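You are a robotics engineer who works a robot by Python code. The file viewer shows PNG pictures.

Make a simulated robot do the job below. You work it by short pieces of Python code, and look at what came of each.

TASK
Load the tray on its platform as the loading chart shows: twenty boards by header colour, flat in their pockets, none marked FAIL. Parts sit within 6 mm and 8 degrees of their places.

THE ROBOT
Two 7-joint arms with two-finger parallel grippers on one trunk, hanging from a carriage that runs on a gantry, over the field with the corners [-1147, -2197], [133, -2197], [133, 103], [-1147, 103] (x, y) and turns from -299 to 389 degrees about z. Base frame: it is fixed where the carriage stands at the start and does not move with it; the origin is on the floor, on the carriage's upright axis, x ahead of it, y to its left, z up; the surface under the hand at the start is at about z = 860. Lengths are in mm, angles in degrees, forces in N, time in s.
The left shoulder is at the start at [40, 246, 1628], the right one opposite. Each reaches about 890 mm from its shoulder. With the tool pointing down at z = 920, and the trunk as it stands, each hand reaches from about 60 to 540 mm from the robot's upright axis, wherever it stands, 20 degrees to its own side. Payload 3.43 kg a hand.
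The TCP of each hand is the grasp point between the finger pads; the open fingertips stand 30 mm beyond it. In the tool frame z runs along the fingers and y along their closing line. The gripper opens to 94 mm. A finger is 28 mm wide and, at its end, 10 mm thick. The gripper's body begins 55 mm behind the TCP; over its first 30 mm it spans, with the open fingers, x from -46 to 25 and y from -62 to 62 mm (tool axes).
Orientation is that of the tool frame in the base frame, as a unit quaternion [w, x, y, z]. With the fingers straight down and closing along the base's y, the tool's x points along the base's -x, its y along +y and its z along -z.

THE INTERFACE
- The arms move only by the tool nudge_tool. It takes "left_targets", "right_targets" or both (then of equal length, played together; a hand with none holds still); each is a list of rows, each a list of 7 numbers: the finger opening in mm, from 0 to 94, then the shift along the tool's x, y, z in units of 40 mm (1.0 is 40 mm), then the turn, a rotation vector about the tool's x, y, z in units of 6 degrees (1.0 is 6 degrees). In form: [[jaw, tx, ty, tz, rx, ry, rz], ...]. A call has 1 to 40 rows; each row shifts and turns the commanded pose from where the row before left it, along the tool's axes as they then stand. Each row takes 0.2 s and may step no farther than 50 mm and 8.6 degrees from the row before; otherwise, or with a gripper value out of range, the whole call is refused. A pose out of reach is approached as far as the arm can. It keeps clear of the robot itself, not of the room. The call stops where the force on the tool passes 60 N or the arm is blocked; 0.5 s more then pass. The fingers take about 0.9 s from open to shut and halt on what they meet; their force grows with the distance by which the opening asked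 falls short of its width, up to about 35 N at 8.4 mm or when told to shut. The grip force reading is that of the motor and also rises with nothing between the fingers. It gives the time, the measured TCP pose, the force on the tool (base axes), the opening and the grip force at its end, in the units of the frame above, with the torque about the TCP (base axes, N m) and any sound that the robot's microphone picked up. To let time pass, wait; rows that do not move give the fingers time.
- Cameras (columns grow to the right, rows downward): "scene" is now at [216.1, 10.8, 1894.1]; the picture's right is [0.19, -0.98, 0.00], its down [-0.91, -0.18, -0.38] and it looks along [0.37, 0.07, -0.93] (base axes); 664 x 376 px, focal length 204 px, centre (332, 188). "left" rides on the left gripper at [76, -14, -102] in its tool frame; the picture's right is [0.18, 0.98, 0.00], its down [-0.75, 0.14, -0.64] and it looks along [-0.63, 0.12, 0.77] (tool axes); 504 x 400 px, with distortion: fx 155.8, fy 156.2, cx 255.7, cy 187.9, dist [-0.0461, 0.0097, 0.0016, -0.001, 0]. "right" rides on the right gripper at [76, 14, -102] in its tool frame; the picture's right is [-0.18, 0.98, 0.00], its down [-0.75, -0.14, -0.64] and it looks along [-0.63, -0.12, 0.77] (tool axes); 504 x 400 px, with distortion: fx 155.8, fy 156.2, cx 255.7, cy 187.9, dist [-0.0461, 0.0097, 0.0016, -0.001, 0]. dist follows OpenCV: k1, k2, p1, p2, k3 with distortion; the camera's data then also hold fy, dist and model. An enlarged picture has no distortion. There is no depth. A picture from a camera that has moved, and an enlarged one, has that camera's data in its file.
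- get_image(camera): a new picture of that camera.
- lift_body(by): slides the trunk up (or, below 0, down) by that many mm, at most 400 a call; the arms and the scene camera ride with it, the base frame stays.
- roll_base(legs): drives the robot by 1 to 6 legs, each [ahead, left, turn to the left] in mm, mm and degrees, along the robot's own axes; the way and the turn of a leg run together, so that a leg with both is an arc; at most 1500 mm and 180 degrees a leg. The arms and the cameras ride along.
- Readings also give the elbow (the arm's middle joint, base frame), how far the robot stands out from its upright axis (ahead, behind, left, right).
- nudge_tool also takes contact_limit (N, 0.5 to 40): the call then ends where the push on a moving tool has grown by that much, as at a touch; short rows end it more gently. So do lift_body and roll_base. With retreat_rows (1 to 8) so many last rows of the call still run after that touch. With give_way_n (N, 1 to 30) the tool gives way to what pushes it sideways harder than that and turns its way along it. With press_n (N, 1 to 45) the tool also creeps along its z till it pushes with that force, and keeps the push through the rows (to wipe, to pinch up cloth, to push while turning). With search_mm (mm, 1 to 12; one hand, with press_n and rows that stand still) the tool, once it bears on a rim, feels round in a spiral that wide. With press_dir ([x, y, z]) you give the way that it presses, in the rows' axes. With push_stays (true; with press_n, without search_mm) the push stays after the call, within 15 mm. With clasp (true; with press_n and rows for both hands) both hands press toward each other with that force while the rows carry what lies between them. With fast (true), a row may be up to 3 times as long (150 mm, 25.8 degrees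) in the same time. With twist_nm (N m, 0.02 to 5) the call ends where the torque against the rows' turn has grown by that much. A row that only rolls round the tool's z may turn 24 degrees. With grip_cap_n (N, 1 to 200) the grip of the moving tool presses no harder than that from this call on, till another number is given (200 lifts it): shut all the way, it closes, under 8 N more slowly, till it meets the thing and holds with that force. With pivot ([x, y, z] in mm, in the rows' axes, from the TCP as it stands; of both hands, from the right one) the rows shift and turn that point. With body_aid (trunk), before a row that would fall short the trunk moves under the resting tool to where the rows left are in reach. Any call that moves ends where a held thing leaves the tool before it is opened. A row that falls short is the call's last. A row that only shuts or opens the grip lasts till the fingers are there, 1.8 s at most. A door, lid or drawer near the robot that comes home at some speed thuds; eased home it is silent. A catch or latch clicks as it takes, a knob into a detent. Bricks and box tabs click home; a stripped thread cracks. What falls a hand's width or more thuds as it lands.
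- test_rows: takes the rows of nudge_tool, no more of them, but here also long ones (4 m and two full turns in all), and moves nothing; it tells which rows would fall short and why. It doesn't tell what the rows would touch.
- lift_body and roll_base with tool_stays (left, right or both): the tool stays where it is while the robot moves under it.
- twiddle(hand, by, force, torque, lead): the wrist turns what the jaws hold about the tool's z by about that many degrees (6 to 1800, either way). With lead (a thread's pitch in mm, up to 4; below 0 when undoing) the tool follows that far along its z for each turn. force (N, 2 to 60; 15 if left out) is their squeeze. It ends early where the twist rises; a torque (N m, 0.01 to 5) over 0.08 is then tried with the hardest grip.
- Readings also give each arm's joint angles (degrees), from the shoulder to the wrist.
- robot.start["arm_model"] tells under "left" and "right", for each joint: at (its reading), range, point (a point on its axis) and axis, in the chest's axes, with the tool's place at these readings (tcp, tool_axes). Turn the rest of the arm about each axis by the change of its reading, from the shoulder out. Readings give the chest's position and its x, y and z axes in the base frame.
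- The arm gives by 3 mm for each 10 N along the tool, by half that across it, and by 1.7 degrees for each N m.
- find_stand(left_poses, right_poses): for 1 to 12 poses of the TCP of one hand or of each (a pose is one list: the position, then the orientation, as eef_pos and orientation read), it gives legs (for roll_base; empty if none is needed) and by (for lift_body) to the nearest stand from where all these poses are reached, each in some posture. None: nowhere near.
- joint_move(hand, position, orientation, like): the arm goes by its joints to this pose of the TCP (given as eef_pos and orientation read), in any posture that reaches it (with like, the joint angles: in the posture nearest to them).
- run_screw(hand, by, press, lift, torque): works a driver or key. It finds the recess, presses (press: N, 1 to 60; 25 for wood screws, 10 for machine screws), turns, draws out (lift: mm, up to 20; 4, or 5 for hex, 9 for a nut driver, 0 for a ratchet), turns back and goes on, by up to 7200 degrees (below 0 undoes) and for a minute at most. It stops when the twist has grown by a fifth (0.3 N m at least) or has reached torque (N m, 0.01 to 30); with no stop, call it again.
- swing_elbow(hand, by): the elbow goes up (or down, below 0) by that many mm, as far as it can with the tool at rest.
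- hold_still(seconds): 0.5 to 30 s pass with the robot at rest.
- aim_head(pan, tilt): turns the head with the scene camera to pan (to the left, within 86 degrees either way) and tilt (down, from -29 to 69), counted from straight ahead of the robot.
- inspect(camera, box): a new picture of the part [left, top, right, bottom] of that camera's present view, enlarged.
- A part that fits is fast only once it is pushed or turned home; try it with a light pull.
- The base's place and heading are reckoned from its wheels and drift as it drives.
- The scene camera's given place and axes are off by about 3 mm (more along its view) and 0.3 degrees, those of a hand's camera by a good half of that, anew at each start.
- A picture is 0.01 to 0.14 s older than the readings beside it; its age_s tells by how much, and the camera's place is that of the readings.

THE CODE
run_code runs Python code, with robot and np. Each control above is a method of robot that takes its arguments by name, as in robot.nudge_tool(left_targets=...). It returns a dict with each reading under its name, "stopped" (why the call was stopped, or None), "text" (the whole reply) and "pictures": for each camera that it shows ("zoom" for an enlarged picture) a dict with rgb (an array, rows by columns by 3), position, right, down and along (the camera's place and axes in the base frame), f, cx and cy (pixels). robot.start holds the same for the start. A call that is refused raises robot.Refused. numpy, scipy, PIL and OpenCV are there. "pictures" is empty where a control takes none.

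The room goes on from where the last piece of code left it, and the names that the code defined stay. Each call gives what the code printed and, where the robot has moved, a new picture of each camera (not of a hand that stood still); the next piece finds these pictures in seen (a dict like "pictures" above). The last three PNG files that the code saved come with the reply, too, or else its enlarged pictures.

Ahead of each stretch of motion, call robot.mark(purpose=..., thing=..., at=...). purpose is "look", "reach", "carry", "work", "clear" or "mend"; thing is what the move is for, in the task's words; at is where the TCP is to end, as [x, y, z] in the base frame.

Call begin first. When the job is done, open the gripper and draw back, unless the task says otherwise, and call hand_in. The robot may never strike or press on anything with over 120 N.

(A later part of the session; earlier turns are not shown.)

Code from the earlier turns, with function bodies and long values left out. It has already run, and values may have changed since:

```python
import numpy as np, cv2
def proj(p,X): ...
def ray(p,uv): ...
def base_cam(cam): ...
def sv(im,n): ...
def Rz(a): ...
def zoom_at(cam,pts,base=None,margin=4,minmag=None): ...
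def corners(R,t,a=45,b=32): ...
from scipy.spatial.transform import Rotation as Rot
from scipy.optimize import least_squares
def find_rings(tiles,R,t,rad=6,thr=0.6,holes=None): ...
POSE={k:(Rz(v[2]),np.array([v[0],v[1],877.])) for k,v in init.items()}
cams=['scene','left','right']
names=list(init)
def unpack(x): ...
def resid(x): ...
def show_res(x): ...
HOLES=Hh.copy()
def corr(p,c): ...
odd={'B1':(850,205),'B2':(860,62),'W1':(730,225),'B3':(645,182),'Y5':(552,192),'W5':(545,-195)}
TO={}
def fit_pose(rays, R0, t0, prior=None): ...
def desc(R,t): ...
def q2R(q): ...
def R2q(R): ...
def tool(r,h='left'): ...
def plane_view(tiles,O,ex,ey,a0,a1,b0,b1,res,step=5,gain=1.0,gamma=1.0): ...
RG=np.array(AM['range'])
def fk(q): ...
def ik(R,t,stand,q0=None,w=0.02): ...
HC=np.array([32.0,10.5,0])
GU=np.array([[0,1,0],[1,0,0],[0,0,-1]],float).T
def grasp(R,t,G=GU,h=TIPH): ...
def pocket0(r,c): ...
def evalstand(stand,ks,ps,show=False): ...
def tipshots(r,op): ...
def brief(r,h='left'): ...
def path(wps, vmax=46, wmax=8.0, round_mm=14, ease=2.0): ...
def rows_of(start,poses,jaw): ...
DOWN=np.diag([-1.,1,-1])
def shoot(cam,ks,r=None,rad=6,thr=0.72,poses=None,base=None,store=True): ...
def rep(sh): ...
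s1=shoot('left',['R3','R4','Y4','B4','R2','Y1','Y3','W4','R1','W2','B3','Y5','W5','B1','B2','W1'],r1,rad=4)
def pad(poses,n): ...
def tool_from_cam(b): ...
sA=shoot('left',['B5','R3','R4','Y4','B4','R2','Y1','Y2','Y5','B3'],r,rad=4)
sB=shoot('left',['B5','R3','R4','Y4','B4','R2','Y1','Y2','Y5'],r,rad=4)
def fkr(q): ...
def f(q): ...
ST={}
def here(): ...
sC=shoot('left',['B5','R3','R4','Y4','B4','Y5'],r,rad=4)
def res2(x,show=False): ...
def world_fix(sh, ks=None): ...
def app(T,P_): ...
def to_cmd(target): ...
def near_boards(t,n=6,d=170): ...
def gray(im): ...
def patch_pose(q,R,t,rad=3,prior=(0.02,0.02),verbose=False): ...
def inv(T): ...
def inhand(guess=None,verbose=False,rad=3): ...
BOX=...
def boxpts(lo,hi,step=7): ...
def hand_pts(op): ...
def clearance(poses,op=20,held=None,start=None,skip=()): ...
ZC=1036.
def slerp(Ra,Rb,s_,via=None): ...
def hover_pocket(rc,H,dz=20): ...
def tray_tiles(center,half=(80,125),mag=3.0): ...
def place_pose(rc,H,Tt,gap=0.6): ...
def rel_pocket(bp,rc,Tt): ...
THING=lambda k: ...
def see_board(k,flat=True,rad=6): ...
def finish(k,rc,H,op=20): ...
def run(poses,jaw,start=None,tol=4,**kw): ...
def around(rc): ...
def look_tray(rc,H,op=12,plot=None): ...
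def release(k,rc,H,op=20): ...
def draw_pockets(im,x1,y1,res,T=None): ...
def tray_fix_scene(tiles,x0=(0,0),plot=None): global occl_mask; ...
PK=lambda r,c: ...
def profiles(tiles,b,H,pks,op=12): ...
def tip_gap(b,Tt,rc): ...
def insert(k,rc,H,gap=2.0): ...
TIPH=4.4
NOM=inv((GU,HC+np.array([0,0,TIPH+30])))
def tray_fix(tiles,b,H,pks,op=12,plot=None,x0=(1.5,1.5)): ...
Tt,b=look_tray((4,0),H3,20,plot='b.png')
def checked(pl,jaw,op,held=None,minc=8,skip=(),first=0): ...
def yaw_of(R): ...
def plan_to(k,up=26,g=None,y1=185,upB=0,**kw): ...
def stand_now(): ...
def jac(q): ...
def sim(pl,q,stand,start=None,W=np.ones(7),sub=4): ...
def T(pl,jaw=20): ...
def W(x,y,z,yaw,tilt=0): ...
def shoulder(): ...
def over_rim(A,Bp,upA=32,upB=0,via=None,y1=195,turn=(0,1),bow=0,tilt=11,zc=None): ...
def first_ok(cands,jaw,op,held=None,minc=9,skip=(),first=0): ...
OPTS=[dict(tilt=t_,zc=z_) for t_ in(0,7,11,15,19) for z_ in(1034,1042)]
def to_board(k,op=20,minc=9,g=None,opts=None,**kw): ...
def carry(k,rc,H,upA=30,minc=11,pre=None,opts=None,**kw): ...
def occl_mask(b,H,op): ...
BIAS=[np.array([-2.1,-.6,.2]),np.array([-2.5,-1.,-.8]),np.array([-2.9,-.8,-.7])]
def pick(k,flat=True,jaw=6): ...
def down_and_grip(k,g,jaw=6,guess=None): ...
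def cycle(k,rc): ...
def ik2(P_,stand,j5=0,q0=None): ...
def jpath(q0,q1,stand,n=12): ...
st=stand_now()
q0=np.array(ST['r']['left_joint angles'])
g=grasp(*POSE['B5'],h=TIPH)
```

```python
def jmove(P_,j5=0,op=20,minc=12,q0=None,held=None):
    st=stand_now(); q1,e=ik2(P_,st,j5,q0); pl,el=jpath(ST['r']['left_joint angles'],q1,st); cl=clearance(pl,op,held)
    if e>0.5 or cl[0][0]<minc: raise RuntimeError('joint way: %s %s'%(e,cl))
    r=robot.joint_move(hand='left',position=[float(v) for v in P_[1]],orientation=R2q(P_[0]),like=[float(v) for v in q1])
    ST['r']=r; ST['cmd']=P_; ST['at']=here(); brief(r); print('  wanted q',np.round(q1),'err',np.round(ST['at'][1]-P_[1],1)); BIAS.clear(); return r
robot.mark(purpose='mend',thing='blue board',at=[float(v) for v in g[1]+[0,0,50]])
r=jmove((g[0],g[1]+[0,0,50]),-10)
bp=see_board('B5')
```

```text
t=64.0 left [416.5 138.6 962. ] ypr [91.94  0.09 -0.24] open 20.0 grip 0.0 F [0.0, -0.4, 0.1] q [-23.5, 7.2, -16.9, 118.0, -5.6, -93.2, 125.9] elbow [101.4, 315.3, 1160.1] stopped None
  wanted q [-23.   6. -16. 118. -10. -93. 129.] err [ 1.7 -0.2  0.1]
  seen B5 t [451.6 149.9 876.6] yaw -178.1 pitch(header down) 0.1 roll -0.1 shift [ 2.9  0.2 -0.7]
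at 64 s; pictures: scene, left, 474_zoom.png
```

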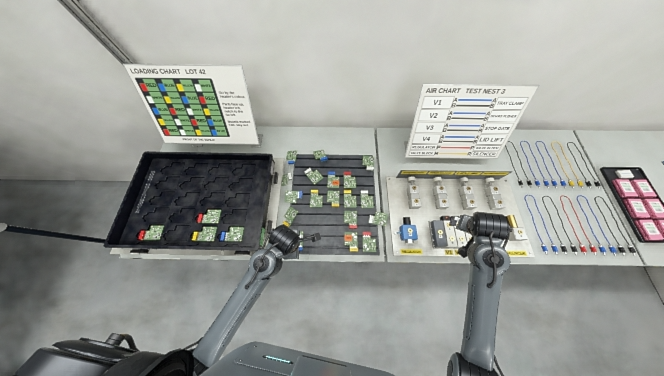

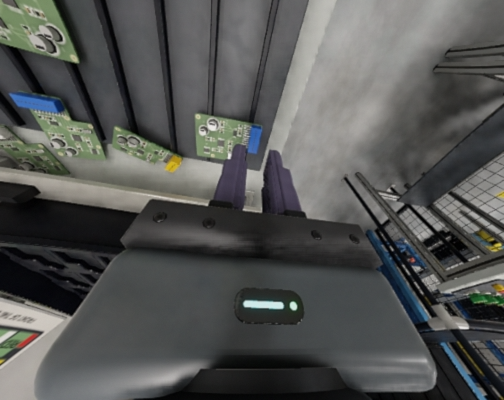

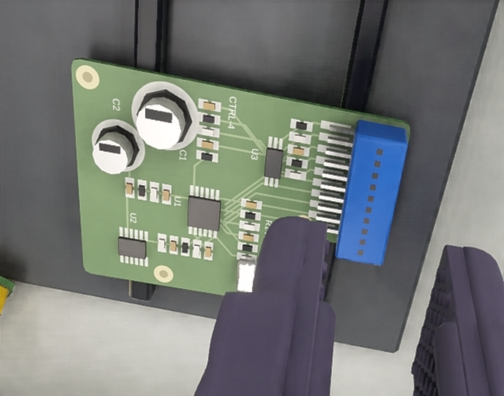

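```python
import functools
insert=functools.partial(insert,gap=1.6)
H=pick('B5'); ST['H']=H; carry('B5',(3,3),H,bow=30); H=insert('B5',(3,3),H); ST['H']=H; finish('B5',(3,3),H)
```

```text
seen B5 t [451.6 149.9 876.6] yaw -178.1 pitch(header down) 0.1 roll -0.1 shift [ 2.9  0.2 -0.7]
  hover offset [-1.3 -0.4  0.8] usual [-1.3 -0.4  0.8]
t=66.6 n=8 at [418.6 139.5 909.9] err [ 0.2  1.1 -1. ] [-0.3  0.   0.3] open 20.0 grip 0.1 F [0.1, -0.5, -0.7] q [-22, 7, -17, 109, -4, -85, 125] elb [108, 316, 1159]  
  tool in board [32.13 10.13 34.24] turn [ 0.19 -0.35  0.08]
t=68.1 n=1 at [420.2 138.9 909.7] err [ 1.8  0.5 -1.1] [0.  0.  0.1] open 11.3 grip 21.2 F [0.3, -0.5, -0.2] q [-22, 7, -17, 109, -4, -85, 125] elb [112, 317, 1158]  
  tool in board [31.81 10.19 34.26] turn [-0.34 -0.35  0.11]
t=72.2 n=15 at [523.  423.4 995.5] err [-0.5  1.6  0.6] [ 0.2  0.1 -0.1] open 11.3 grip 20.6 F [-0.1, 0.0, 0.9] q [-4, -4, 37, 107, -5, -101, -22] elb [201, 257, 1145]  
  tool in board [31.82 10.25 34.28] turn [-0.33 -0.31  0.06]
  tray 46 edges [ 0.94  2.97  0.16 -0.11] score 1.58 ('alt', array([ 0.9,  5.3,  0.3, -0.1]), 1.41)
t=73.5 n=5 at [524.3 422.8 976.5] err [-0.6 -0.5 -0.8] [0.3 0.1 0.1] open 11.3 grip 20.5 F [-0.5, 0.1, 0.2] q [-4, -4, 37, 104, -5, -98, -22] elb [199, 260, 1141]  
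  tool in board [31.84 10.25 34.32] turn [-0.31 -0.3   0.06]
  tray 41 edges [ 0.86  2.34 -1.98 -0.08] score 1.58 ('alt', array([ 0.9,  4.3, -1.8, -0.1]), 1.42)
  board in pocket (3, 3) du -1.3 dv -0.1, top 1.9 under the tray face, turn [-0.  -0.1  0.1]
  tips over the tray 2.3
t=74.2 n=1 at [524.9 422.6 977.3] err [ 0.1 -0.6 -0. ] [-0.1  0.1  0.1] open 19.9 grip 0.1 F [0.1, 0.3, 0.5] q [-3, -4, 38, 104, -5, -98, -22] elb [202, 258, 1146]  
  tool in board [31.96 10.42 40.12] turn [-0.28 -0.02  0.06]
  tray 42 edges [ 1.41  2.15 -0.88 -0.03] score 1.54 ('alt', array([ 1.4,  4.2, -0.7, -0. ]), 1.41)
  board in pocket (3, 3) du -1.5 dv -0.4, top 7.9 under the tray face, turn [-0.   0.   0.1]
at 74 s; pictures: scene, left, placed_B5.png
```

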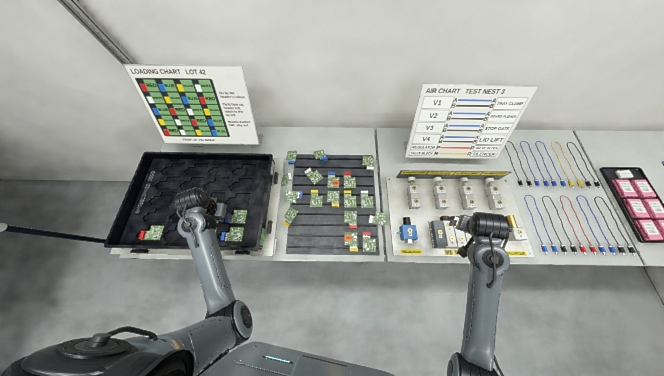

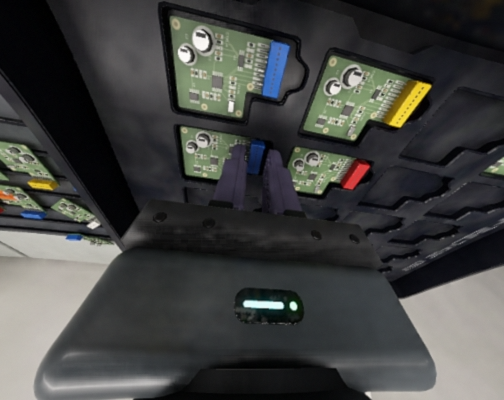

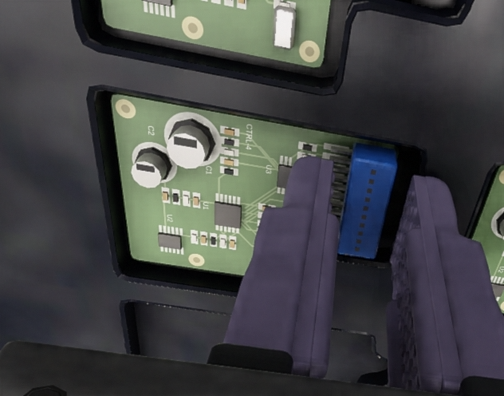

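```python
def cycle(k,rc,bow=0):
    print('==',k,rc); to_board(k,bow=bow); H=pick(k); ST['H']=H; carry(k,rc,H,bow=bow); H=insert(k,rc,H); ST['H']=H; finish(k,rc,H)
cycle('R2',(2,1),bow=30)
cycle('R5',(1,3))
```

```text
== R2 (2, 1)
Traceback (most recent call last):
  File "code50", line 3, in <module>
    cycle('R2',(2,1),bow=30)
    ~~~~~^^^^^^^^^^^^^^^^^^^
  File "code50", line 2, in cycle
    print('==',k,rc); to_board(k,bow=bow); H=pick(k); ST['H']=H; carry(k,rc,H,bow=bow); H=insert(k,rc,H); ST['H']=H; finish(k,rc,H)
                      ~~~~~~~~^^^^^^^^^^^
  File "code45", line 29, in to_board
    pl=first_ok([lambda o=o:plan_to(k,g=g,**{**o,**kw})[0] for o in opts or OPTS[::2]],jaw,op,minc=minc,first=1)
  File "code45", line 25, in first_ok
    raise RuntimeError('no way: %s'%why)
RuntimeError: no way: ['J6 -108', 'row 3 at [ 534.  371. 1032.] yaw 9: the arm would meet the robot short by 28.0 mm and 6.0 degrees', 'row 14 at [513. -77. 941.] yaw 86: the arm would meet the robot short by 8.0 mm and 1.0 degrees', 'row 14 at [513. -77. 941.] yaw 86: the arm would meet the robot short by 12.0 mm and 2.0 degrees', 'row 16 at [510. -87. 938.] yaw 88: the arm would meet the robot short by 11.0 mm and 2.0 degrees']
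at 74 s; pictures: scene
```

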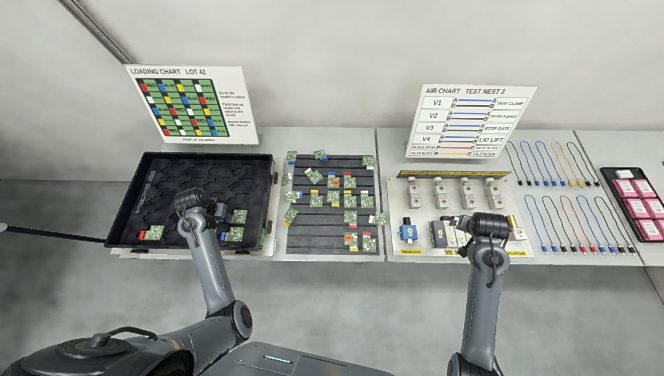

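```python
cycle('Y1',(3,0))
for bow in(0,40):
    for o in OPTS[4::2]:
        pl,g=plan_to('Y2',bow=bow,**o); Q=sim(pl,ST['r']['left_joint angles'],stand_now(),sub=1); print(bow,o,T(pl),'J2min %.0f J5max %.0f J6min %.0f'%(Q[:,1].min(),Q[:,4].max(),Q[:,5].min()))
```

```text
== Y1 (3, 0)
t=77.4 n=14 at [668.5  85.1 936.6] err [ 0.5  0.9 -1.1] [ 0.1  0.  -0.1] open 19.9 grip 0.1 F [0.5, -0.8, 0.5] q [21, -1, -8, 65, -28, -86, -43] elb [347, 225, 1183]  
  seen Y1 t [638.4  74.9 877.2] yaw 0.0 pitch(header down) 0.0 roll -0.1 shift [ 2.4  1.3 -0.1]
  hover offset [-1.9 -0.4 -1. ] usual [-1.4  0.   0.7]
t=79.1 n=5 at [669.3  84.3 912.4] err [-0.4 -0.1  0.6] [ 0.2 -0.   0. ] open 19.9 grip 0.1 F [-0.2, 0.2, -0.3] q [22, 0, -10, 60, -26, -81, -43] elb [356, 231, 1182]  
  tool in board [32.06 10.34 35.32] turn [0.16 0.01 0.1 ]
t=80.5 n=1 at [669.3  84.  912.3] err [-0.4 -0.3  0.6] [ 0.2 -0.1  0. ] open 10.8 grip 20.9 F [0.6, -1.0, -0.3] q [22, 0, -10, 60, -26, -81, -43] elb [357, 230, 1183]  
  tool in board [31.96 10.02 35.4 ] turn [ 0.12 -0.03  0.1 ]
t=84.8 n=19 at [525.  737.2 998.7] err [-0.  -0.7  2.7] [ 0.2 -0.1 -0. ] open 10.8 grip 20.9 F [-0.4, -0.8, -1.0] q [14, 30, 63, 56, -11, -90, -46] elb [315, 442, 1217]  
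  tool in board [31.95 10.07 35.48] turn [ 0.17 -0.06  0.08]
  tray 42 edges [ 2.13  4.67  0.13 -0.07] score 1.60 ('alt', array([ 2.1,  7.3,  0. , -0.1]), 1.38)
t=86.3 n=5 at [528.4 741.7 976.7] err [ 1.3 -1.6  1.6] [ 0.3 -0.3 -0. ] open 10.8 grip 20.8 F [0.1, 0.8, 0.7] q [14, 32, 62, 50, -10, -85, -46] elb [319, 450, 1226]  
  tool in board [31.94 10.09 35.55] turn [ 0.18 -0.09  0.07]
  tray 32 edges [ 3.38  3.16 -1.01 -0.06] score 1.62 ('alt', array([ 3.4,  4.8, -1.2, -0. ]), 1.38)
  board in pocket (3, 0) du 0.7 dv -0.2, top 3.9 under the tray face, turn [-0.2 -0.1 -0. ]
  tips over the tray 1.7
t=87.1 n=1 at [527.5 742.5 976.8] err [ 0.4 -0.8  1.7] [-0.2 -0.3 -0. ] open 20.3 grip 0.0 F [0.4, -0.1, 0.2] q [15, 32, 62, 49, -10, -85, -46] elb [320, 454, 1230]  
  tool in board [32.07 10.06 39.41] turn [0.12 0.21 0.04]
  tray 33 edges [ 2.65  3.74 -0.87 -0.1 ] score 1.65 ('alt', array([ 2.7,  6.9, -1. , -0.1]), 1.39)
  board in pocket (3, 0) du 0.7 dv 0.0, top 7.7 under the tray face, turn [-0.1  0.1  0. ]
0 {'tilt': 11, 'zc': 1034} OK J2min -11 J5max 37 J6min -100
0 {'tilt': 15, 'zc': 1034} OK J2min -12 J5max 40 J6min -99
0 {'tilt': 19, 'zc': 1034} OK J2min -13 J5max 45 J6min -97
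40 {'tilt': 11, 'zc': 1034} OK J2min -12 J5max 42 J6min -99
40 {'tilt': 15, 'zc': 1034} OK J2min -13 J5max 45 J6min -98
40 {'tilt': 19, 'zc': 1034} OK J2min -14 J5max 50 J6min -97
at 87 s; pictures: scene, left, placed_Y1.png
```

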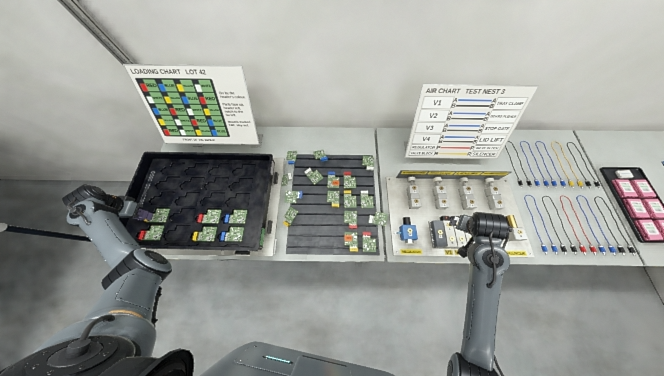

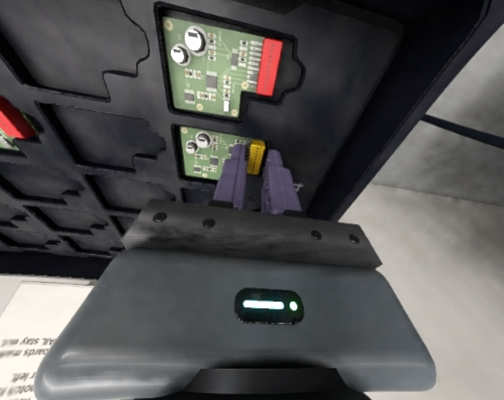

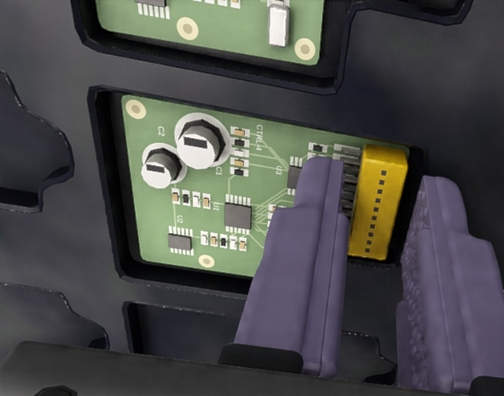

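```python
b=base_cam('left'); q=corr(b,'left'); Tl=tool_from_cam(b)
def onplane(q,uv,Tl,axis,val):
    d=Tl[0].T@ray(q,np.array(uv,float)); o=Tl[0].T@(q['position']-Tl[1]); return o+d*(val-o[axis])/d[axis]
for uv in((152,199),(358,222),(123,238),(385,262),(118,253),(380,270),(35,388),(436,383)): print(uv,onplane(q,uv,Tl,0,25),onplane(q,uv,Tl,0,21))
bs=base_cam('scene')
pts=boxpts([-60,-70,-200],[110,70,35],100)@Tl[0].T+Tl[1]
p=corr(zoom_at('scene',pts,bs,margin=2),'scene'); im=cv2.resize(np.asarray(p['rgb']).astype('uint8'),None,fx=2,fy=2,interpolation=cv2.INTER_CUBIC)
def drawbox(im,p,Tl,lo,hi,col,s=2):
    C=np.array([[x_,y_,z_] for x_ in(lo[0],hi[0]) for y_ in(lo[1],hi[1]) for z_ in(lo[2],hi[2])])@Tl[0].T+Tl[1]; uv=(proj(p,C)*s).astype(int)
    for i in range(8):
        for j in(1,2,4):
            if not i&j: cv2.line(im,tuple(map(int,uv[i])),tuple(map(int,uv[i|j])),col,1)
im2=im.copy(); Tw=(Tl[0],Tl[1]-[2.7,3.7,-0.9])
drawbox(im2,p,Tw,[-46,-50,-110],[25,50,-55],(255,0,0)); drawbox(im2,p,Tw,[55,-38,-135],[100,10,-85],(0,255,0))
sv(im,'a.png'); sv(im2,'b.png')
Tr=tool(ST['r'],'right'); pts=boxpts([-60,-70,-200],[110,70,35],100)@Tr[0].T+Tr[1]
p=corr(zoom_at('scene',pts,bs,margin=2),'scene'); im=cv2.resize(np.asarray(p['rgb']).astype('uint8'),None,fx=2,fy=2,interpolation=cv2.INTER_CUBIC); drawbox(im,p,Tr,[-46,-50,-110],[25,50,-55],(255,0,0)); drawbox(im,p,Tr,[55,-10,-135],[100,38,-85],(0,255,0)); sv(im,'c.png')
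```

```text
(152, 199) [ 25.   -45.53 -56.34] [ 21.   -48.18 -52.78]
(358, 222) [ 25.    45.68 -54.59] [ 21.    50.47 -50.9 ]
(123, 238) [ 25.   -45.87 -73.78] [ 21.   -48.55 -71.65]
(385, 262) [ 25.    47.15 -73.59] [ 21.    52.06 -71.45]
(118, 253) [ 25.  -44.4 -78.5] [ 21.   -46.96 -76.75]
(380, 270) [ 25.    42.62 -76.83] [ 21.    47.16 -74.95]
(35, 388) [  25.    -42.24 -101.83] [  21.    -44.63 -102.  ]
(436, 383) [  25.     39.79 -102.38] [  21.     44.1  -102.59]
at 87 s; pictures: a.png, b.png, c.png
```

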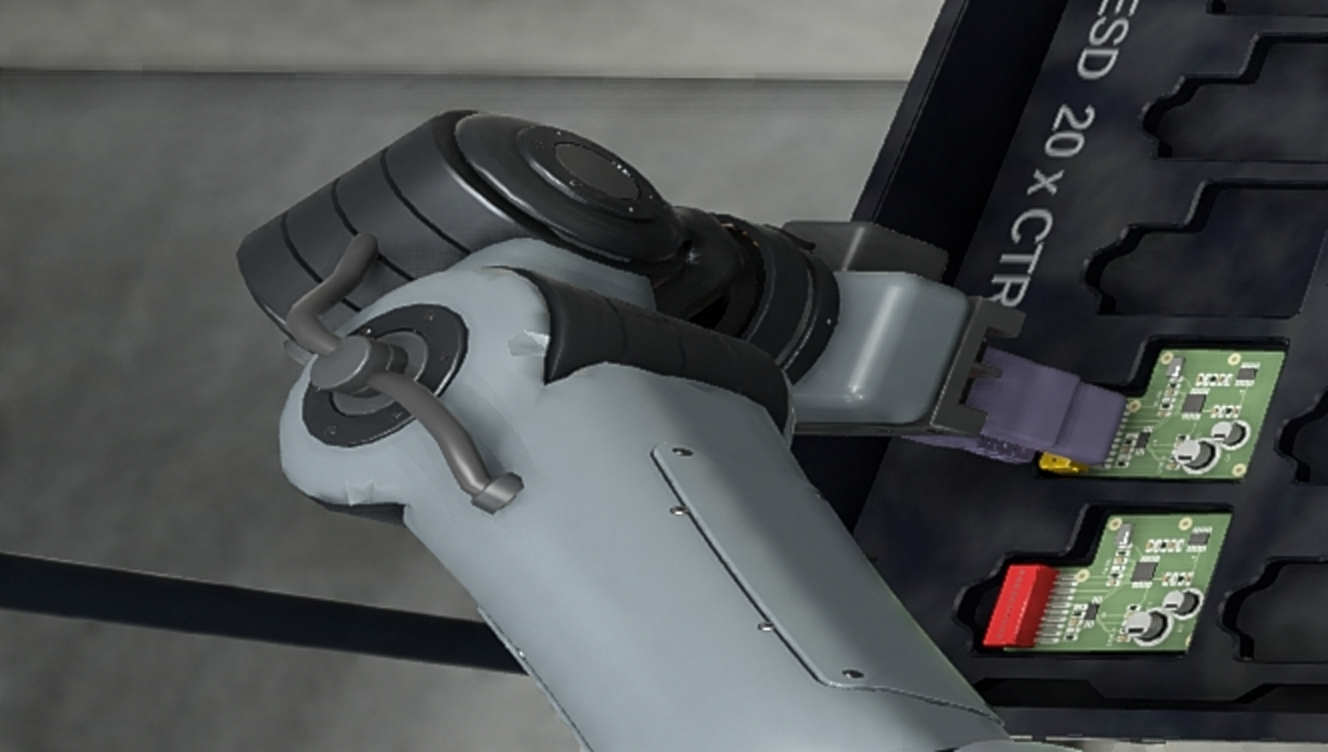

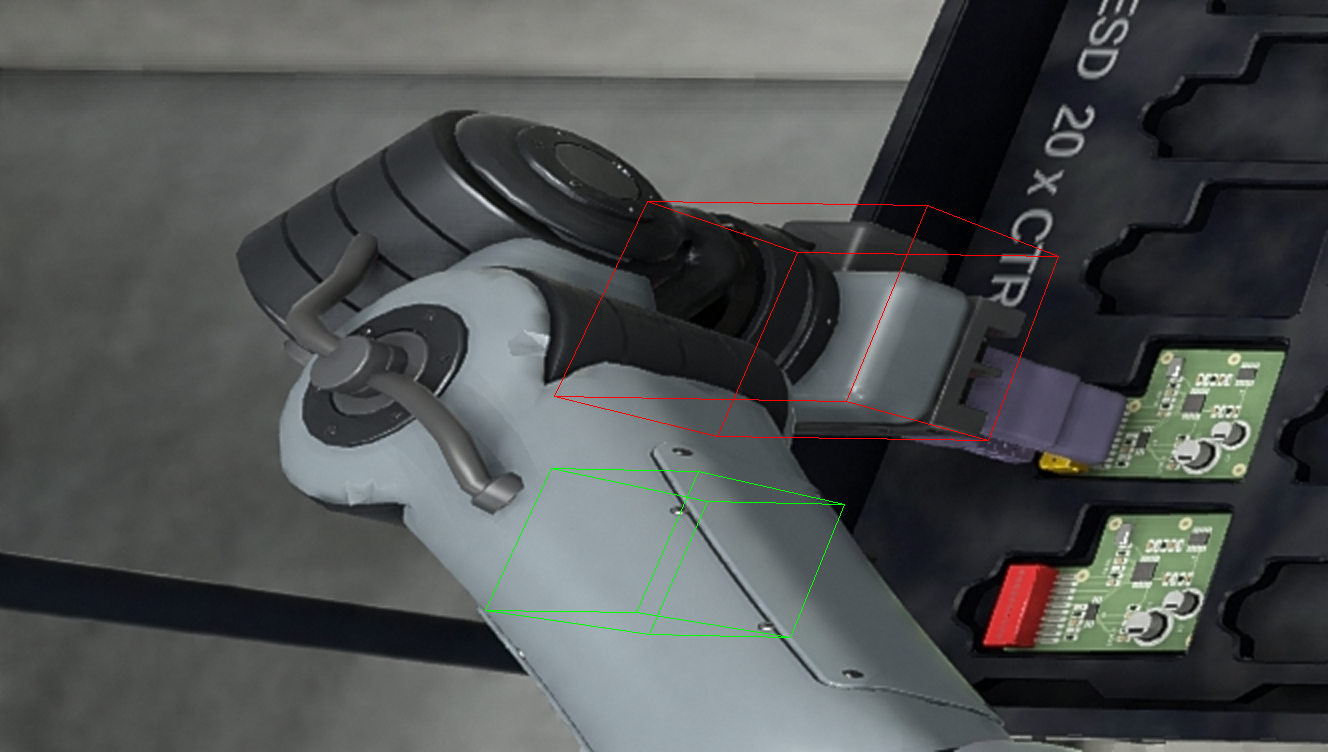

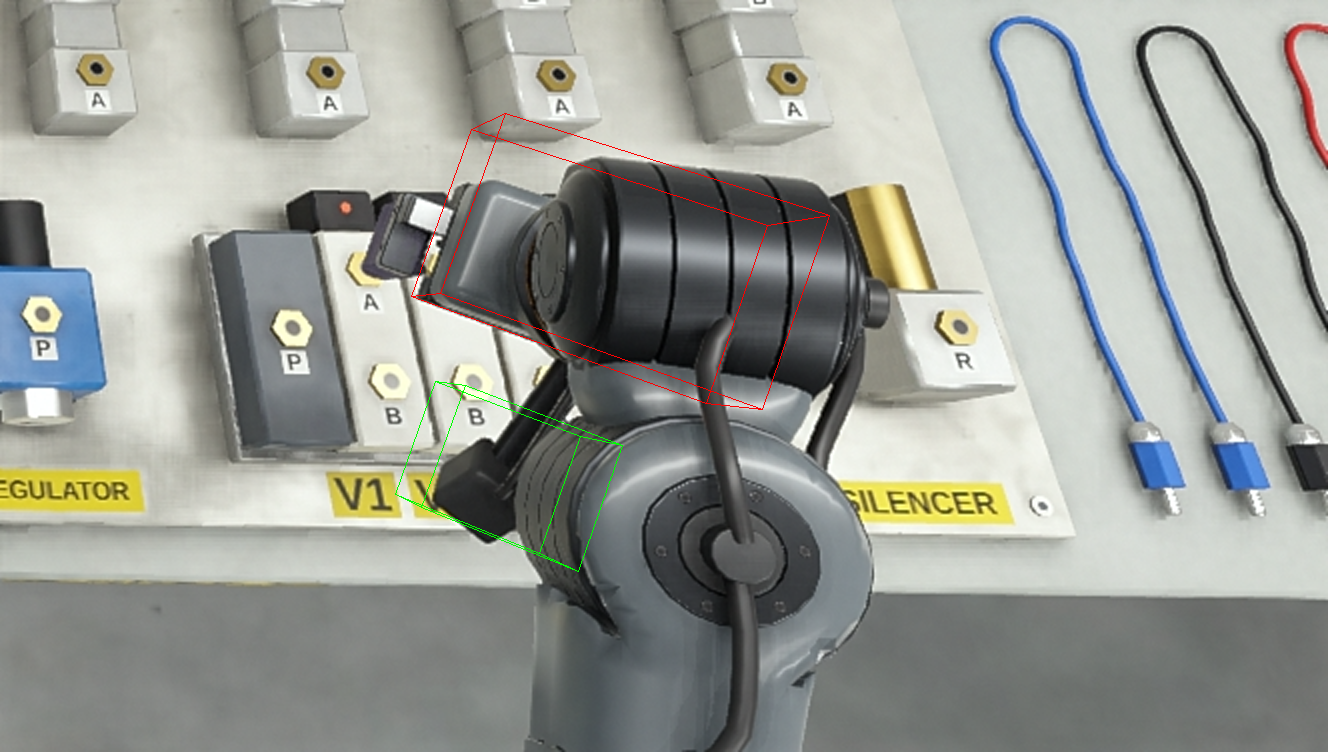

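```python
def hand_pts(op):
    o=op/2
    hull=np.array([[x_,s_*(47-(-25-x_)*27/21),z_] for x_ in np.linspace(-46,-25,6) for s_ in(-1,1) for z_ in np.linspace(-110,-55,9)])
    return {'finger':np.vstack([boxpts([-14,o,10],[14,o+10,30]),boxpts([-14,-o-10,10],[14,-o,30]),boxpts([-16,o,-55],[16,o+17,10]),boxpts([-16,-o-17,-55],[16,-o,10])]),
            'body':np.vstack([boxpts([-25,-47,-105],[25,47,-55]),boxpts([-46,-20,-115],[-25,20,-55]),hull,boxpts([-34,-34,-150],[34,34,-105]),boxpts([-55,-55,-235],[55,55,-150],15)]),'cam':boxpts([60,-32,-130],[100,4,-86])}
# refine the stray boards with all hand-camera shots
for k in odd:
    rays=[]
    for sh in (s1,sA,sB,sC):
        if k not in sh['obs']: continue
        import io,contextlib
        with contextlib.redirect_stdout(io.StringIO()): Tf=inv(world_fix(sh,[n_ for n_ in names if n_ in sh['obs']]))
        cp=corr(sh['base'],'left')['position']
        for i,v in sh['obs'][k].items():
            if v['s']>0.78: rays.append((i,Tf[0]@cp+Tf[1],Tf[0]@v['X']+Tf[1]))
    for c in cams:
        for i,v in find_rings(TO[k,c],*POSE[k],rad=2.5,thr=0.78).items(): rays.append((i,TO[k,c][0]['position'],v['X']))
    R,t,e=fit_pose(rays,*POSE[k]); POSE[k]=(R,t); print(k,len(rays),desc(R,t),round(e,2),'normal',R[:,2],'header',np.round(R@HC+t,1))
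FLIP=np.diag([-1.,-1,1])
GV=np.array([[-1,0,0],[0,1,0],[0,0,-1]],float).T   # tool x=-u, closing along v
def Rx_(a): return Rot.from_rotvec([np.radians(a),0,0]).as_matrix()
def Ry_(a): return Rot.from_rotvec([0,np.radians(a),0]).as_matrix()
def gmis(G,phi,low,half):
    # tool in the board frame: turned by phi about the closing line; the lowest fingertip edge 'low' over the board
    R=G@Ry_(phi); tipc=HC+np.array([0,0,low+half*abs(np.sin(np.radians(phi)))]); return R,tipc-R[:,2]*30
for k in('Y5','B1','B3','W1'):
    for nm,G,op in(('u',GU,20),('u flip',GU@FLIP,20),('v',GV,38),('v flip',GV@FLIP,38)):
        out=[]
        for phi in(-25,-20,-15,-10,-5,0,5,10,15,20,25):
            g=app(POSE[k],gmis(G,phi,2,14)); cl=clearance([g],op,skip=[('finger','bench')])[0]; out.append('%d:%.0f%s'%(phi,cl[0],cl[1][0][0]))
        print(k,nm,'yaw %.0f'%yaw_of(POSE[k][0]@G),' '.join(out))
```

```text
B1 9 t [852.6 209.4 870.6] yaw 174.8 pitch(header down) 0.7 roll 15.5 0.08 normal [0.01 0.27 0.96] header [819.8 202.2 873.1]
B2 8 t [862.6  65.1 874.2] yaw -161.4 pitch(header down) -13.4 roll -4.3 0.05 normal [0.24 0.   0.97] header [836.3  45.2 880.9]
W1 9 t [731.2 233.6 865.4] yaw -76.5 pitch(header down) -0.2 roll 4.6 0.03 normal [-0.08 -0.02  1.  ] header [748.8 204.9 866.3]
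B3 18 t [644.4 178.5 874.8] yaw -92.6 pitch(header down) 0.5 roll 11.7 0.06 normal [-0.2  -0.    0.98] header [653.2 146.  876.6]
Y5 26 t [552.4 189.4 875.7] yaw 150.1 pitch(header down) 13.0 roll 21.3 0.06 normal [-0.    0.42  0.91] header [519.8 196.9 872.2]
W5 13 t [ 550.4 -198.5  874.6] yaw 79.6 pitch(header down) -3.1 roll -10.9 0.04 normal [-0.2  -0.02  0.98] header [ 546.  -165.1  874.3]
Y5 u yaw 55 -25:3f -20:1f -15:-4b -10:-5b -5:-8b 0:-12b 5:-16b 10:-20b 15:-20b 20:-20b 25:-20b
Y5 u flip yaw -125 -25:-20c -20:-20b -15:-20b -10:-20c -5:-20c 0:-9c 5:-5b 10:-4b 15:-1f 20:1f 25:3f
Y5 v yaw 150 -25:-5f -20:-4b -15:-5b -10:-9b -5:-13b 0:-15b 5:-18b 10:-18b 15:-19b 20:-20b 25:-20b
Y5 v flip yaw -30 -25:-20b -20:-20b -15:-19b -10:-18b -5:-18b 0:-15b 5:-13b 10:-9b 15:-5b 20:-4b 25:-5f
B1 u yaw 85 -25:13f -20:11f -15:10f -10:5b -5:-12b 0:-32b 5:-35b 10:-37b 15:-39b 20:-40b 25:-42b
B1 u flip yaw -95 -25:-42b -20:-40b -15:-39b -10:-37b -5:-35b 0:-32b 5:-12b 10:3c 15:10f 20:11f 25:13f
B1 v yaw 175 -25:-32b -20:-32b -15:-30b -10:-31b -5:-30b 0:-32b 5:-15b 10:-7b 15:-7b 20:-7b 25:-8b
B1 v flip yaw -5 -25:-8b -20:-7b -15:-7b -10:-7b -5:-15b 0:-32b 5:-30b 10:-31b 15:-30b 20:-32b 25:-32b
B3 u yaw 177 -25:59f -20:59f -15:58f -10:58f -5:58f 0:58f 5:58f 10:58f 15:55b 20:52b 25:48b
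B3 u flip yaw -3 -25:48b -20:52b -15:55b -10:58f -5:58f 0:58f 5:58f 10:58f 15:58f 20:59f 25:59f
B3 v yaw -93 -25:-5c -20:-4c -15:-4c -10:-1c -5:9c 0:20c 5:34c 10:47c 15:61c 20:73f 25:73f
B3 v flip yaw 87 -25:73f -20:73f -15:73f -10:72f -5:70f 0:65b 5:59b 10:52b 15:43b 20:32b 25:20b
W1 u yaw -166 -25:-5f -20:-4f -15:-3f -10:-3f -5:-2f 0:-2f 5:-2f 10:-1f 15:-0f 20:-1f 25:-0f
W1 u flip yaw 14 -25:-0f -20:-1f -15:-0f -10:-1f -5:-2f 0:-2f 5:-2f 10:-3f 15:-3f 20:-4f 25:-5f
W1 v yaw -76 -25:-12c -20:-4b -15:-2f -10:-3c -5:-4c 0:1c 5:6f 10:7f 15:9f 20:11f 25:13f
W1 v flip yaw 104 -25:13f -20:11f -15:9f -10:7f -5:6f 0:4f 5:1f 10:-4b 15:-5b 20:-8b 25:-14b
at 87 s; pictures: none, as the robot has not moved
```

```python
BOX['plat']=([380,232.3,898],[830,880,906])
def gmis(G,phi,low,half=14,dv=0,du=0):
    R=G@Ry_(phi); tipc=HC+np.array([du,dv,low+half*abs(np.sin(np.radians(phi)))]); return R,tipc-R[:,2]*30
for phi in(-18,-21,-24,-27):
    for dv in(0,3,6):
        G_=gmis(GU,phi,1.5,dv=dv); g=app(POSE['Y5'],G_)
        tips=np.array([[x_,0,30] for x_ in(-14,14)])@G_[0].T+G_[1]
        print(phi,dv,clearance([g],19,skip=[('finger','bench')]),'tip corners (v,w)',np.round(tips[:,1:],1).tolist())
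```

```text
-18 0 [(-0.1, ('body', 'rimR')), (0.8, ('finger', 'plat')), (8.1, ('body', 'tray'))] tip corners (v,w) [[-2.8, 10.2], [23.8, 1.5]]
-18 3 [(2.3, ('body', 'rimR')), (3.1, ('finger', 'plat')), (10.4, ('body', 'tray'))] tip corners (v,w) [[0.2, 10.2], [26.8, 1.5]]
-18 6 [(4.8, ('body', 'rimR')), (5.4, ('finger', 'plat')), (12.8, ('body', 'tray'))] tip corners (v,w) [[3.2, 10.2], [29.8, 1.5]]
-21 0 [(2.0, ('finger', 'plat')), (4.8, ('body', 'rimR')), (12.3, ('body', 'tray'))] tip corners (v,w) [[-2.6, 11.5], [23.6, 1.5]]
-21 3 [(4.3, ('finger', 'plat')), (7.1, ('body', 'rimR')), (14.8, ('body', 'tray'))] tip corners (v,w) [[0.4, 11.5], [26.6, 1.5]]
-21 6 [(6.8, ('finger', 'plat')), (9.4, ('body', 'rimR')), (17.2, ('body', 'tray'))] tip corners (v,w) [[3.4, 11.5], [29.6, 1.5]]
-24 0 [(3.3, ('finger', 'plat')), (9.3, ('body', 'rimR')), (16.1, ('finger', 'clampN'))] tip corners (v,w) [[-2.3, 12.9], [23.3, 1.5]]
-24 3 [(5.9, ('finger', 'plat')), (11.7, ('body', 'rimR')), (18.6, ('finger', 'clampN'))] tip corners (v,w) [[0.7, 12.9], [26.3, 1.5]]
-24 6 [(8.3, ('finger', 'plat')), (14.0, ('body', 'rimR')), (20.9, ('finger', 'clampN'))] tip corners (v,w) [[3.7, 12.9], [29.3, 1.5]]
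-27 0 [(4.6, ('finger', 'plat')), (13.9, ('body', 'rimR')), (18.6, ('finger', 'clampN'))] tip corners (v,w) [[-2.0, 14.2], [23.0, 1.5]]
-27 3 [(6.9, ('finger', 'plat')), (16.2, ('body', 'rimR')), (20.9, ('finger', 'clampN'))] tip corners (v,w) [[1.0, 14.2], [26.0, 1.5]]
-27 6 [(9.2, ('finger', 'plat')), (18.5, ('body', 'rimR')), (23.2, ('finger', 'clampN'))] tip corners (v,w) [[4.0, 14.2], [29.0, 1.5]]
at 87 s; pictures: none, as the robot has not moved
```

```python
def hover_of(g,up=28,away=0,side=0):
    d=-g[0][:,2]*np.cos(np.radians(away))+g[0][:,0]*np.sin(np.radians(away)); return (g[0],g[1]+d*up)
def to_pose(k,hv,at,op=20,minc=9,upA=0,y1=185,opts=None,dry=False,**kw):
    jaw=lambda n:np.interp(np.arange(n),[2,5],[ST['op'],op])
    mk=lambda o:path(over_rim(hv,ST['cmd'],upA=upA,upB=24,y1=y1,**{**o,**kw})[::-1],round_mm=14)
    pl=first_ok([lambda o=o:mk(o) for o in opts or OPTS[::2]],jaw,op,minc=minc,first=1)
    Q=sim(pl,ST['r']['left_joint angles'],stand_now(),sub=1); print('  way',len(pl),clearance(pl[1:],op),'q min',np.round(Q.min(0)),'max',np.round(Q.max(0)))
    if dry: return pl
    robot.mark(purpose='reach',thing=THING(k),at=[float(v) for v in at])
    r=run(pl,jaw(len(pl)),tol=7); ST['op']=op; return r
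GY5=gmis(GU,-21,1.8,dv=5); g=app(POSE['Y5'],GY5); hv=hover_of(g,28,22); print(g[1],hv[1],clearance([hv],20))
pl=to_pose('Y5',hv,g[1],upA=50,y1=170,dry=True)
```

```text
[511.33 199.37 909.4 ] [501.1  193.31 934.75] [(17.6, ('body', 'rimR')), (18.4, ('finger', 'plat')), (26.2, ('finger', 'clampN'))]
  way 17 [(17.6, ('body', 'rimR')), (17.6, ('finger', 'rimR')), (18.4, ('finger', 'plat'))] q min [ -24.  -23.   -1.   53.  -11. -101.  -46.] max [ 15.  32.  64. 128.  20. -77.  46.]
at 87 s; pictures: scene
```

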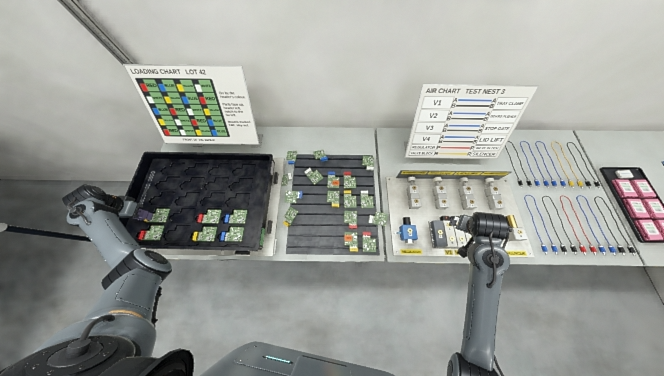

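```python
st=stand_now()
for j5 in(-45,-30,-15,0,15):
    q1,e=ik2(g,st,j5); print(j5,np.round(q1),round(e,2),'elbow',np.round(fk(q1)[2][3]))
upP=(ST['cmd'][0],ST['cmd'][1]+[0,-12,34]); qu=sim([upP],ST['r']['left_joint angles'],st)[-1]
for z in(1000,1020,1040):
    top=(hv[0],np.array([hv[1][0],hv[1][1]-12,z])); q1,e=ik2(top,st,-25); pl,el=jpath(qu,q1,st,20)
    print(z,np.round(q1),clearance(pl,20),[np.round(p[1]).tolist() for p in pl[::4]])
```

```text
-45 [-15.  14.  -2. 102. -45. -67. 122.] 0.0 elbow [ -13.  326. -327.]
-30 [-18.   2.   4. 104. -30. -72.  96.] 0.0 elbow [ -33.  262. -332.]
-15 [-19.  -4.   7. 104. -15. -74.  77.] 0.0 elbow [ -38.  224. -330.]
0 [-18. -10.   7. 105.   0. -74.  59.] 0.0 elbow [ -36.  193. -327.]
15 [-17. -15.   9. 104.  15. -74.  41.] 0.0 elbow [ -27.  163. -323.]
1000 [-20.  -9.   7. 120. -25. -88.  85.] [(-20.0, ('finger', 'tray')), (-4.7, ('finger', 'rimR')), (4.7, ('finger', 'clampN'))] [[527.0, 731.0, 1009.0], [543.0, 660.0, 985.0], [555.0, 555.0, 961.0], [550.0, 424.0, 949.0], [527.0, 282.0, 964.0]]
1020 [-19. -11.   8. 123. -25. -91.  83.] [(-20.0, ('finger', 'tray')), (-4.7, ('finger', 'rimR')), (17.6, ('finger', 'clampN'))] [[527.0, 731.0, 1009.0], [543.0, 656.0, 986.0], [554.0, 549.0, 965.0], [548.0, 417.0, 958.0], [526.0, 278.0, 979.0]]
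1040 [-19. -13.   9. 126. -25. -95.  81.] [(-14.2, ('finger', 'tray')), (-4.6, ('finger', 'rimR')), (25.8, ('finger', 'plat'))] [[527.0, 731.0, 1009.0], [543.0, 653.0, 987.0], [553.0, 542.0, 969.0], [548.0, 410.0, 967.0], [525.0, 273.0, 995.0]]
at 87 s; pictures: none, as the robot has not moved
```

```python
def cross_to(k,top,at,op=20,dry=False):
    # from the pocket over the rim to a high point over the rack
    S=shoulder(); u=(top[1]-S)*[1,1,0];u/=np.linalg.norm(u); Rt_=Rot.from_rotvec(np.cross(u,[0,0,1])*np.radians(11)).as_matrix()@top[0]
    A=ST['cmd']; p1=A[1]+[0,0,24]; d=top[1]-A[1]; f=45/abs(d[1]); p2=A[1]+d*f; p2[2]=1034
    f3=max(f+.05,(A[1][1]-430)/abs(d[1])); p3=A[1]+d*f3; p3[2]=1034; u=(p3-S)*[1,1,0];u/=np.linalg.norm(u); R3=Rot.from_rotvec(np.cross(u,[0,0,1])*np.radians(11)).as_matrix()@slerp(A[0],top[0],f3)
    pl=path([A,(A[0],p1),(slerp(A[0],R3,f/f3),p2),(R3,p3),(Rt_,top[1])],round_mm=14)
    jaw=np.interp(np.arange(len(pl)),[2,5],[ST['op'],op]); cl=checked(pl,jaw,op,minc=9,first=1)
    Q=sim(pl,ST['r']['left_joint angles'],stand_now(),sub=1); print('  way',len(pl),cl[0],'q min',np.round(Q.min(0)),'max',np.round(Q.max(0)))
    if dry: return pl,Q
    robot.mark(purpose='reach',thing=THING(k),at=[float(v) for v in at])
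    r=run(pl,jaw,tol=7); ST['op']=op; return r
top=(Rz(-10)@DOWN,np.array([515,180,1022.]))
pl,Q=cross_to('Y5',top,g[1],dry=True)
q1,e=ik2(hv,st,-30); pj,el=jpath(Q[-1],q1,st,20); print(np.round(Q[-1]),np.round(q1),clearance(pj,20),[np.round(p[1]).tolist() for p in pj[::4]])
```

```text
way 15 (13.5, ('finger', 'rimR')) q min [ -18.  -10.   -1.   53.  -13. -101.  -46.] max [ 15.  32.  64. 123. -11. -88.  13.]
[-17.  -1.  -1. 121. -12. -93.  13.] [-20.  -1.   6. 109. -30. -76.  94.] [(17.6, ('body', 'rimR')), (18.4, ('finger', 'plat')), (26.1, ('finger', 'clampN'))] [[515.0, 180.0, 1022.0], [516.0, 184.0, 1003.0], [514.0, 187.0, 985.0], [511.0, 190.0, 966.0], [506.0, 192.0, 948.0]]
at 87 s; pictures: scene
```

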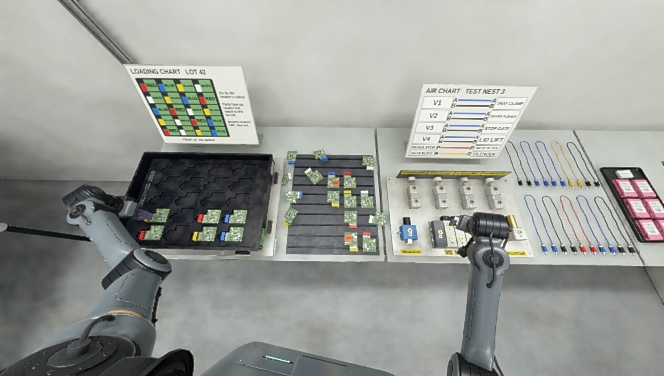

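```python
r=cross_to('Y5',top,g[1])
r=jmove(hv,-30)
def see_board(k,flat=True,rad=6):
    b=base_cam('left'); ST['at']=tool_from_cam(b); R,t=POSE[k]
    q=corr(zoom_at('left',corners(R,t,50,36),b,margin=2),'left'); ST['q']=q
    bp=patch_pose(q,R,t,rad=rad,prior=(0.02,0.25))
    if bp is None: raise RuntimeError('board not found')
    print('  seen',k,desc(*bp),'shift',np.round(bp[1]-t,1)); 
    if flat: 
        hc=bp[0]@HC+bp[1]; R2=Rz(np.degrees(np.arctan2(bp[0][1,0],bp[0][0,0]))); bp=(R2,hc-R2@HC)
    return bp
bp=see_board('Y5',False); print(desc(*POSE['Y5']))
o=find_rings([ST['q']],*bp,rad=2.5); print({i:np.round(np.array(v['uv'])-HOLES[i,:2],2) for i,v in o.items()})
sv(np.asarray(ST['q']['rgb']).astype('uint8'),'a.png')
```

```text
way 15 (13.5, ('finger', 'rimR')) q min [ -18.  -10.   -1.   53.  -13. -101.  -46.] max [ 15.  32.  64. 123. -11. -88.  13.]
t=90.5 n=15 at [ 514.6  178.4 1023.8] err [-0.4 -1.6  1.8] [0.3 0.2 0.4] open 20.3 grip 0.0 F [0.3, 0.2, 0.0] q [-16, 0, -1, 121, -10, -93, 12] elb [133, 273, 1152]  
t=92.7 left [501.  193.9 933.1] ypr [ 59.9    0.38 -13.31] open 20.3 grip 0.1 F [-0.2, 0.3, 0.7] q [-19.5, -2.0, 7.0, 109.3, -30.2, -76.3, 92.9] elbow [119.2, 275.2, 1152.3] stopped None
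  wanted q [-20.  -1.   6. 109. -30. -76.  94.] err [1.8 0.9 0.8]
  seen Y5 t [555.5 191.1 875.6] yaw 150.0 pitch(header down) 12.9 roll 21.3 shift [ 3.1  1.8 -0.1]
t [552.4 189.4 875.7] yaw 150.1 pitch(header down) 13.0 roll 21.3
{0: array([-0.01,  0.02]), 1: array([ 0.03, -0.15])}
at 93 s; pictures: scene, left, a.png
```

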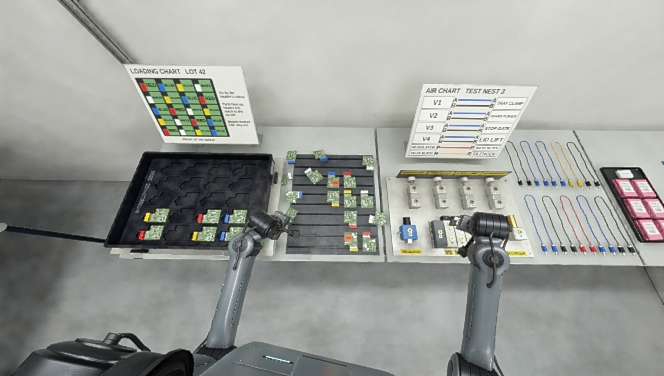

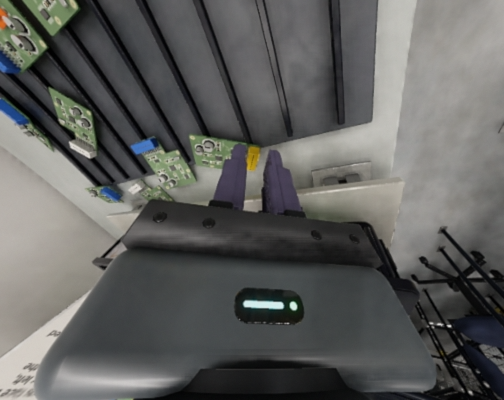

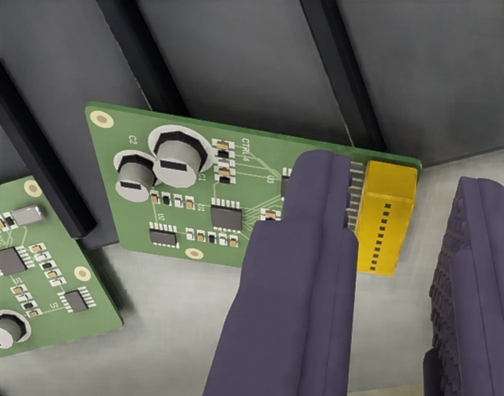

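```python
def down_and_grip(k,g,jaw=6,guess=None,mid=None):
    gc=to_cmd(g); ax=-gc[0][:,2]*13 if mid is None else mid
    robot.mark(purpose='reach',thing=THING(k),at=[float(v) for v in g[1]])
    r=run(path([ST['cmd'],(gc[0],gc[1]+ax),gc],vmax=9,round_mm=3),ST['op'],contact_limit=5,tol=7)
    if r['stopped']: raise RuntimeError('touch on the way down')
    Hb=inhand(guess,rad=4); ST['Hb']=Hb
    off=inv(Hb)[1]-inv(guess or NOM)[1]; print('  off',np.round(off,1))
    if np.abs(off[:2]).max()>3.5 or abs(off[2])>1.8: raise RuntimeError('off by %s'%off)
    r=run([ST['cmd']],jaw,tol=7); ST['op']=jaw
    if not (10<r['left_opening']<13 or 28<r['left_opening']<32): raise RuntimeError('odd grip')
    return inhand(Hb,rad=4)
g=app(bp,GY5); H=down_and_grip('Y5',g,guess=inv(GY5),mid=hover_of(g,13,22)[1]-g[1]); ST['H']=H
sv(np.asarray(ST['q']['rgb']).astype('uint8'),'a.png')
Ti=inv(H); print(np.array([[x_,0,30] for x_ in(-14,14)])@Ti[0].T+Ti[1])
```

```text
t=94.5 n=6 at [515.4 199.9 909.2] err [ 2.8 -0.4  0.7] [ 0.2 -0.  -0.2] open 20.3 grip 0.1 F [-0.6, -0.7, 0.3] q [-17, 1, 5, 103, -28, -72, 93] elb [132, 289, 1150]  
  tool in board [31.3  26.12 34.83] turn [-21.32  -0.16  -0.15]
  off [-0.7 -0.1  0. ]
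t=95.6 n=1 at [515.5 200.  909.3] err [ 2.9 -0.3  0.7] [ 0.2 -0.  -0.2] open 11.0 grip 17.5 F [0.4, 1.2, 0.7] q [-17, 1, 5, 103, -28, -72, 93] elb [132, 289, 1150]  
  tool in board [31.82 26.04 34.92] turn [-21.17  -0.29   0.36]
[[32.08  2.15 12.  ]
 [31.93 28.26  1.89]]
at 96 s; pictures: scene, left, a.png
```

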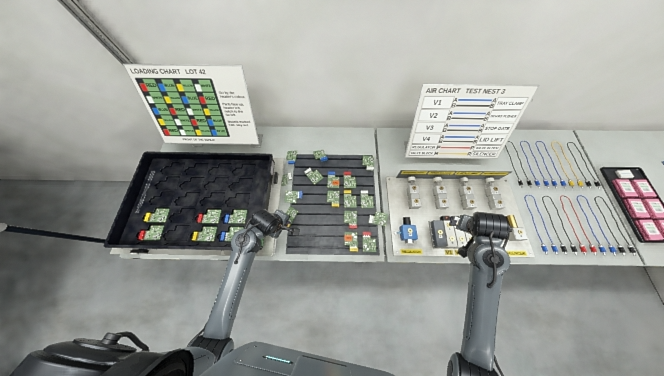

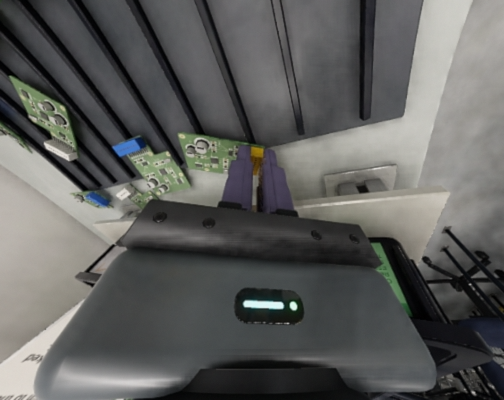

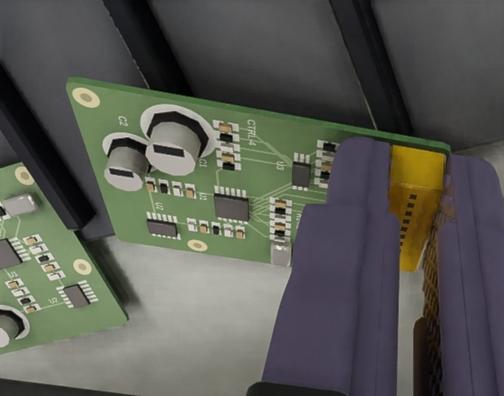

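```python
A=ST['cmd']; pre=[(A[0],A[1]+[-2,-5,30]),(A[0],A[1]+[0,-10,85])]
carry('Y5',(2,3),H,pre=pre,minc=5,opts=[dict(tilt=0,zc=z_,y1=196) for z_ in(1040,1048,1056)])
H=inhand(H); ST['H']=H
Tt,b=look_tray((2,3),H,11,plot='b.png'); rel_pocket(app(tool_from_cam(b),H),(2,3),Tt)
```

```text
Traceback (most recent call last):
  File "code60", line 2, in <module>
    carry('Y5',(2,3),H,pre=pre,minc=5,opts=[dict(tilt=0,zc=z_,y1=196) for z_ in(1040,1048,1056)])
    ~~~~~^^^^^^^^^^^^^^^^^^^^^^^^^^^^^^^^^^^^^^^^^^^^^^^^^^^^^^^^^^^^^^^^^^^^^^^^^^^^^^^^^^^^^^^^
  File "code45", line 35, in carry
    pl=first_ok([lambda o=o:mk(o) for o in opts or OPTS],ST['op'],12,H,minc=minc,skip=[('board','bench')])
  File "code45", line 25, in first_ok
    raise RuntimeError('no way: %s'%why)
RuntimeError: no way: ['row 8 at [ 553.  332. 1040.] yaw 23: the arm would meet the robot short by 12.0 mm and 3.0 degrees', 'row 10 at [ 571.  397. 1024.] yaw 8: the arm would meet the robot short by 31.0 mm and 7.0 degrees', 'row 10 at [ 571.  398. 1027.] yaw 8: the arm would meet the robot short by 25.0 mm and 5.0 degrees']
at 96 s; pictures: scene
```

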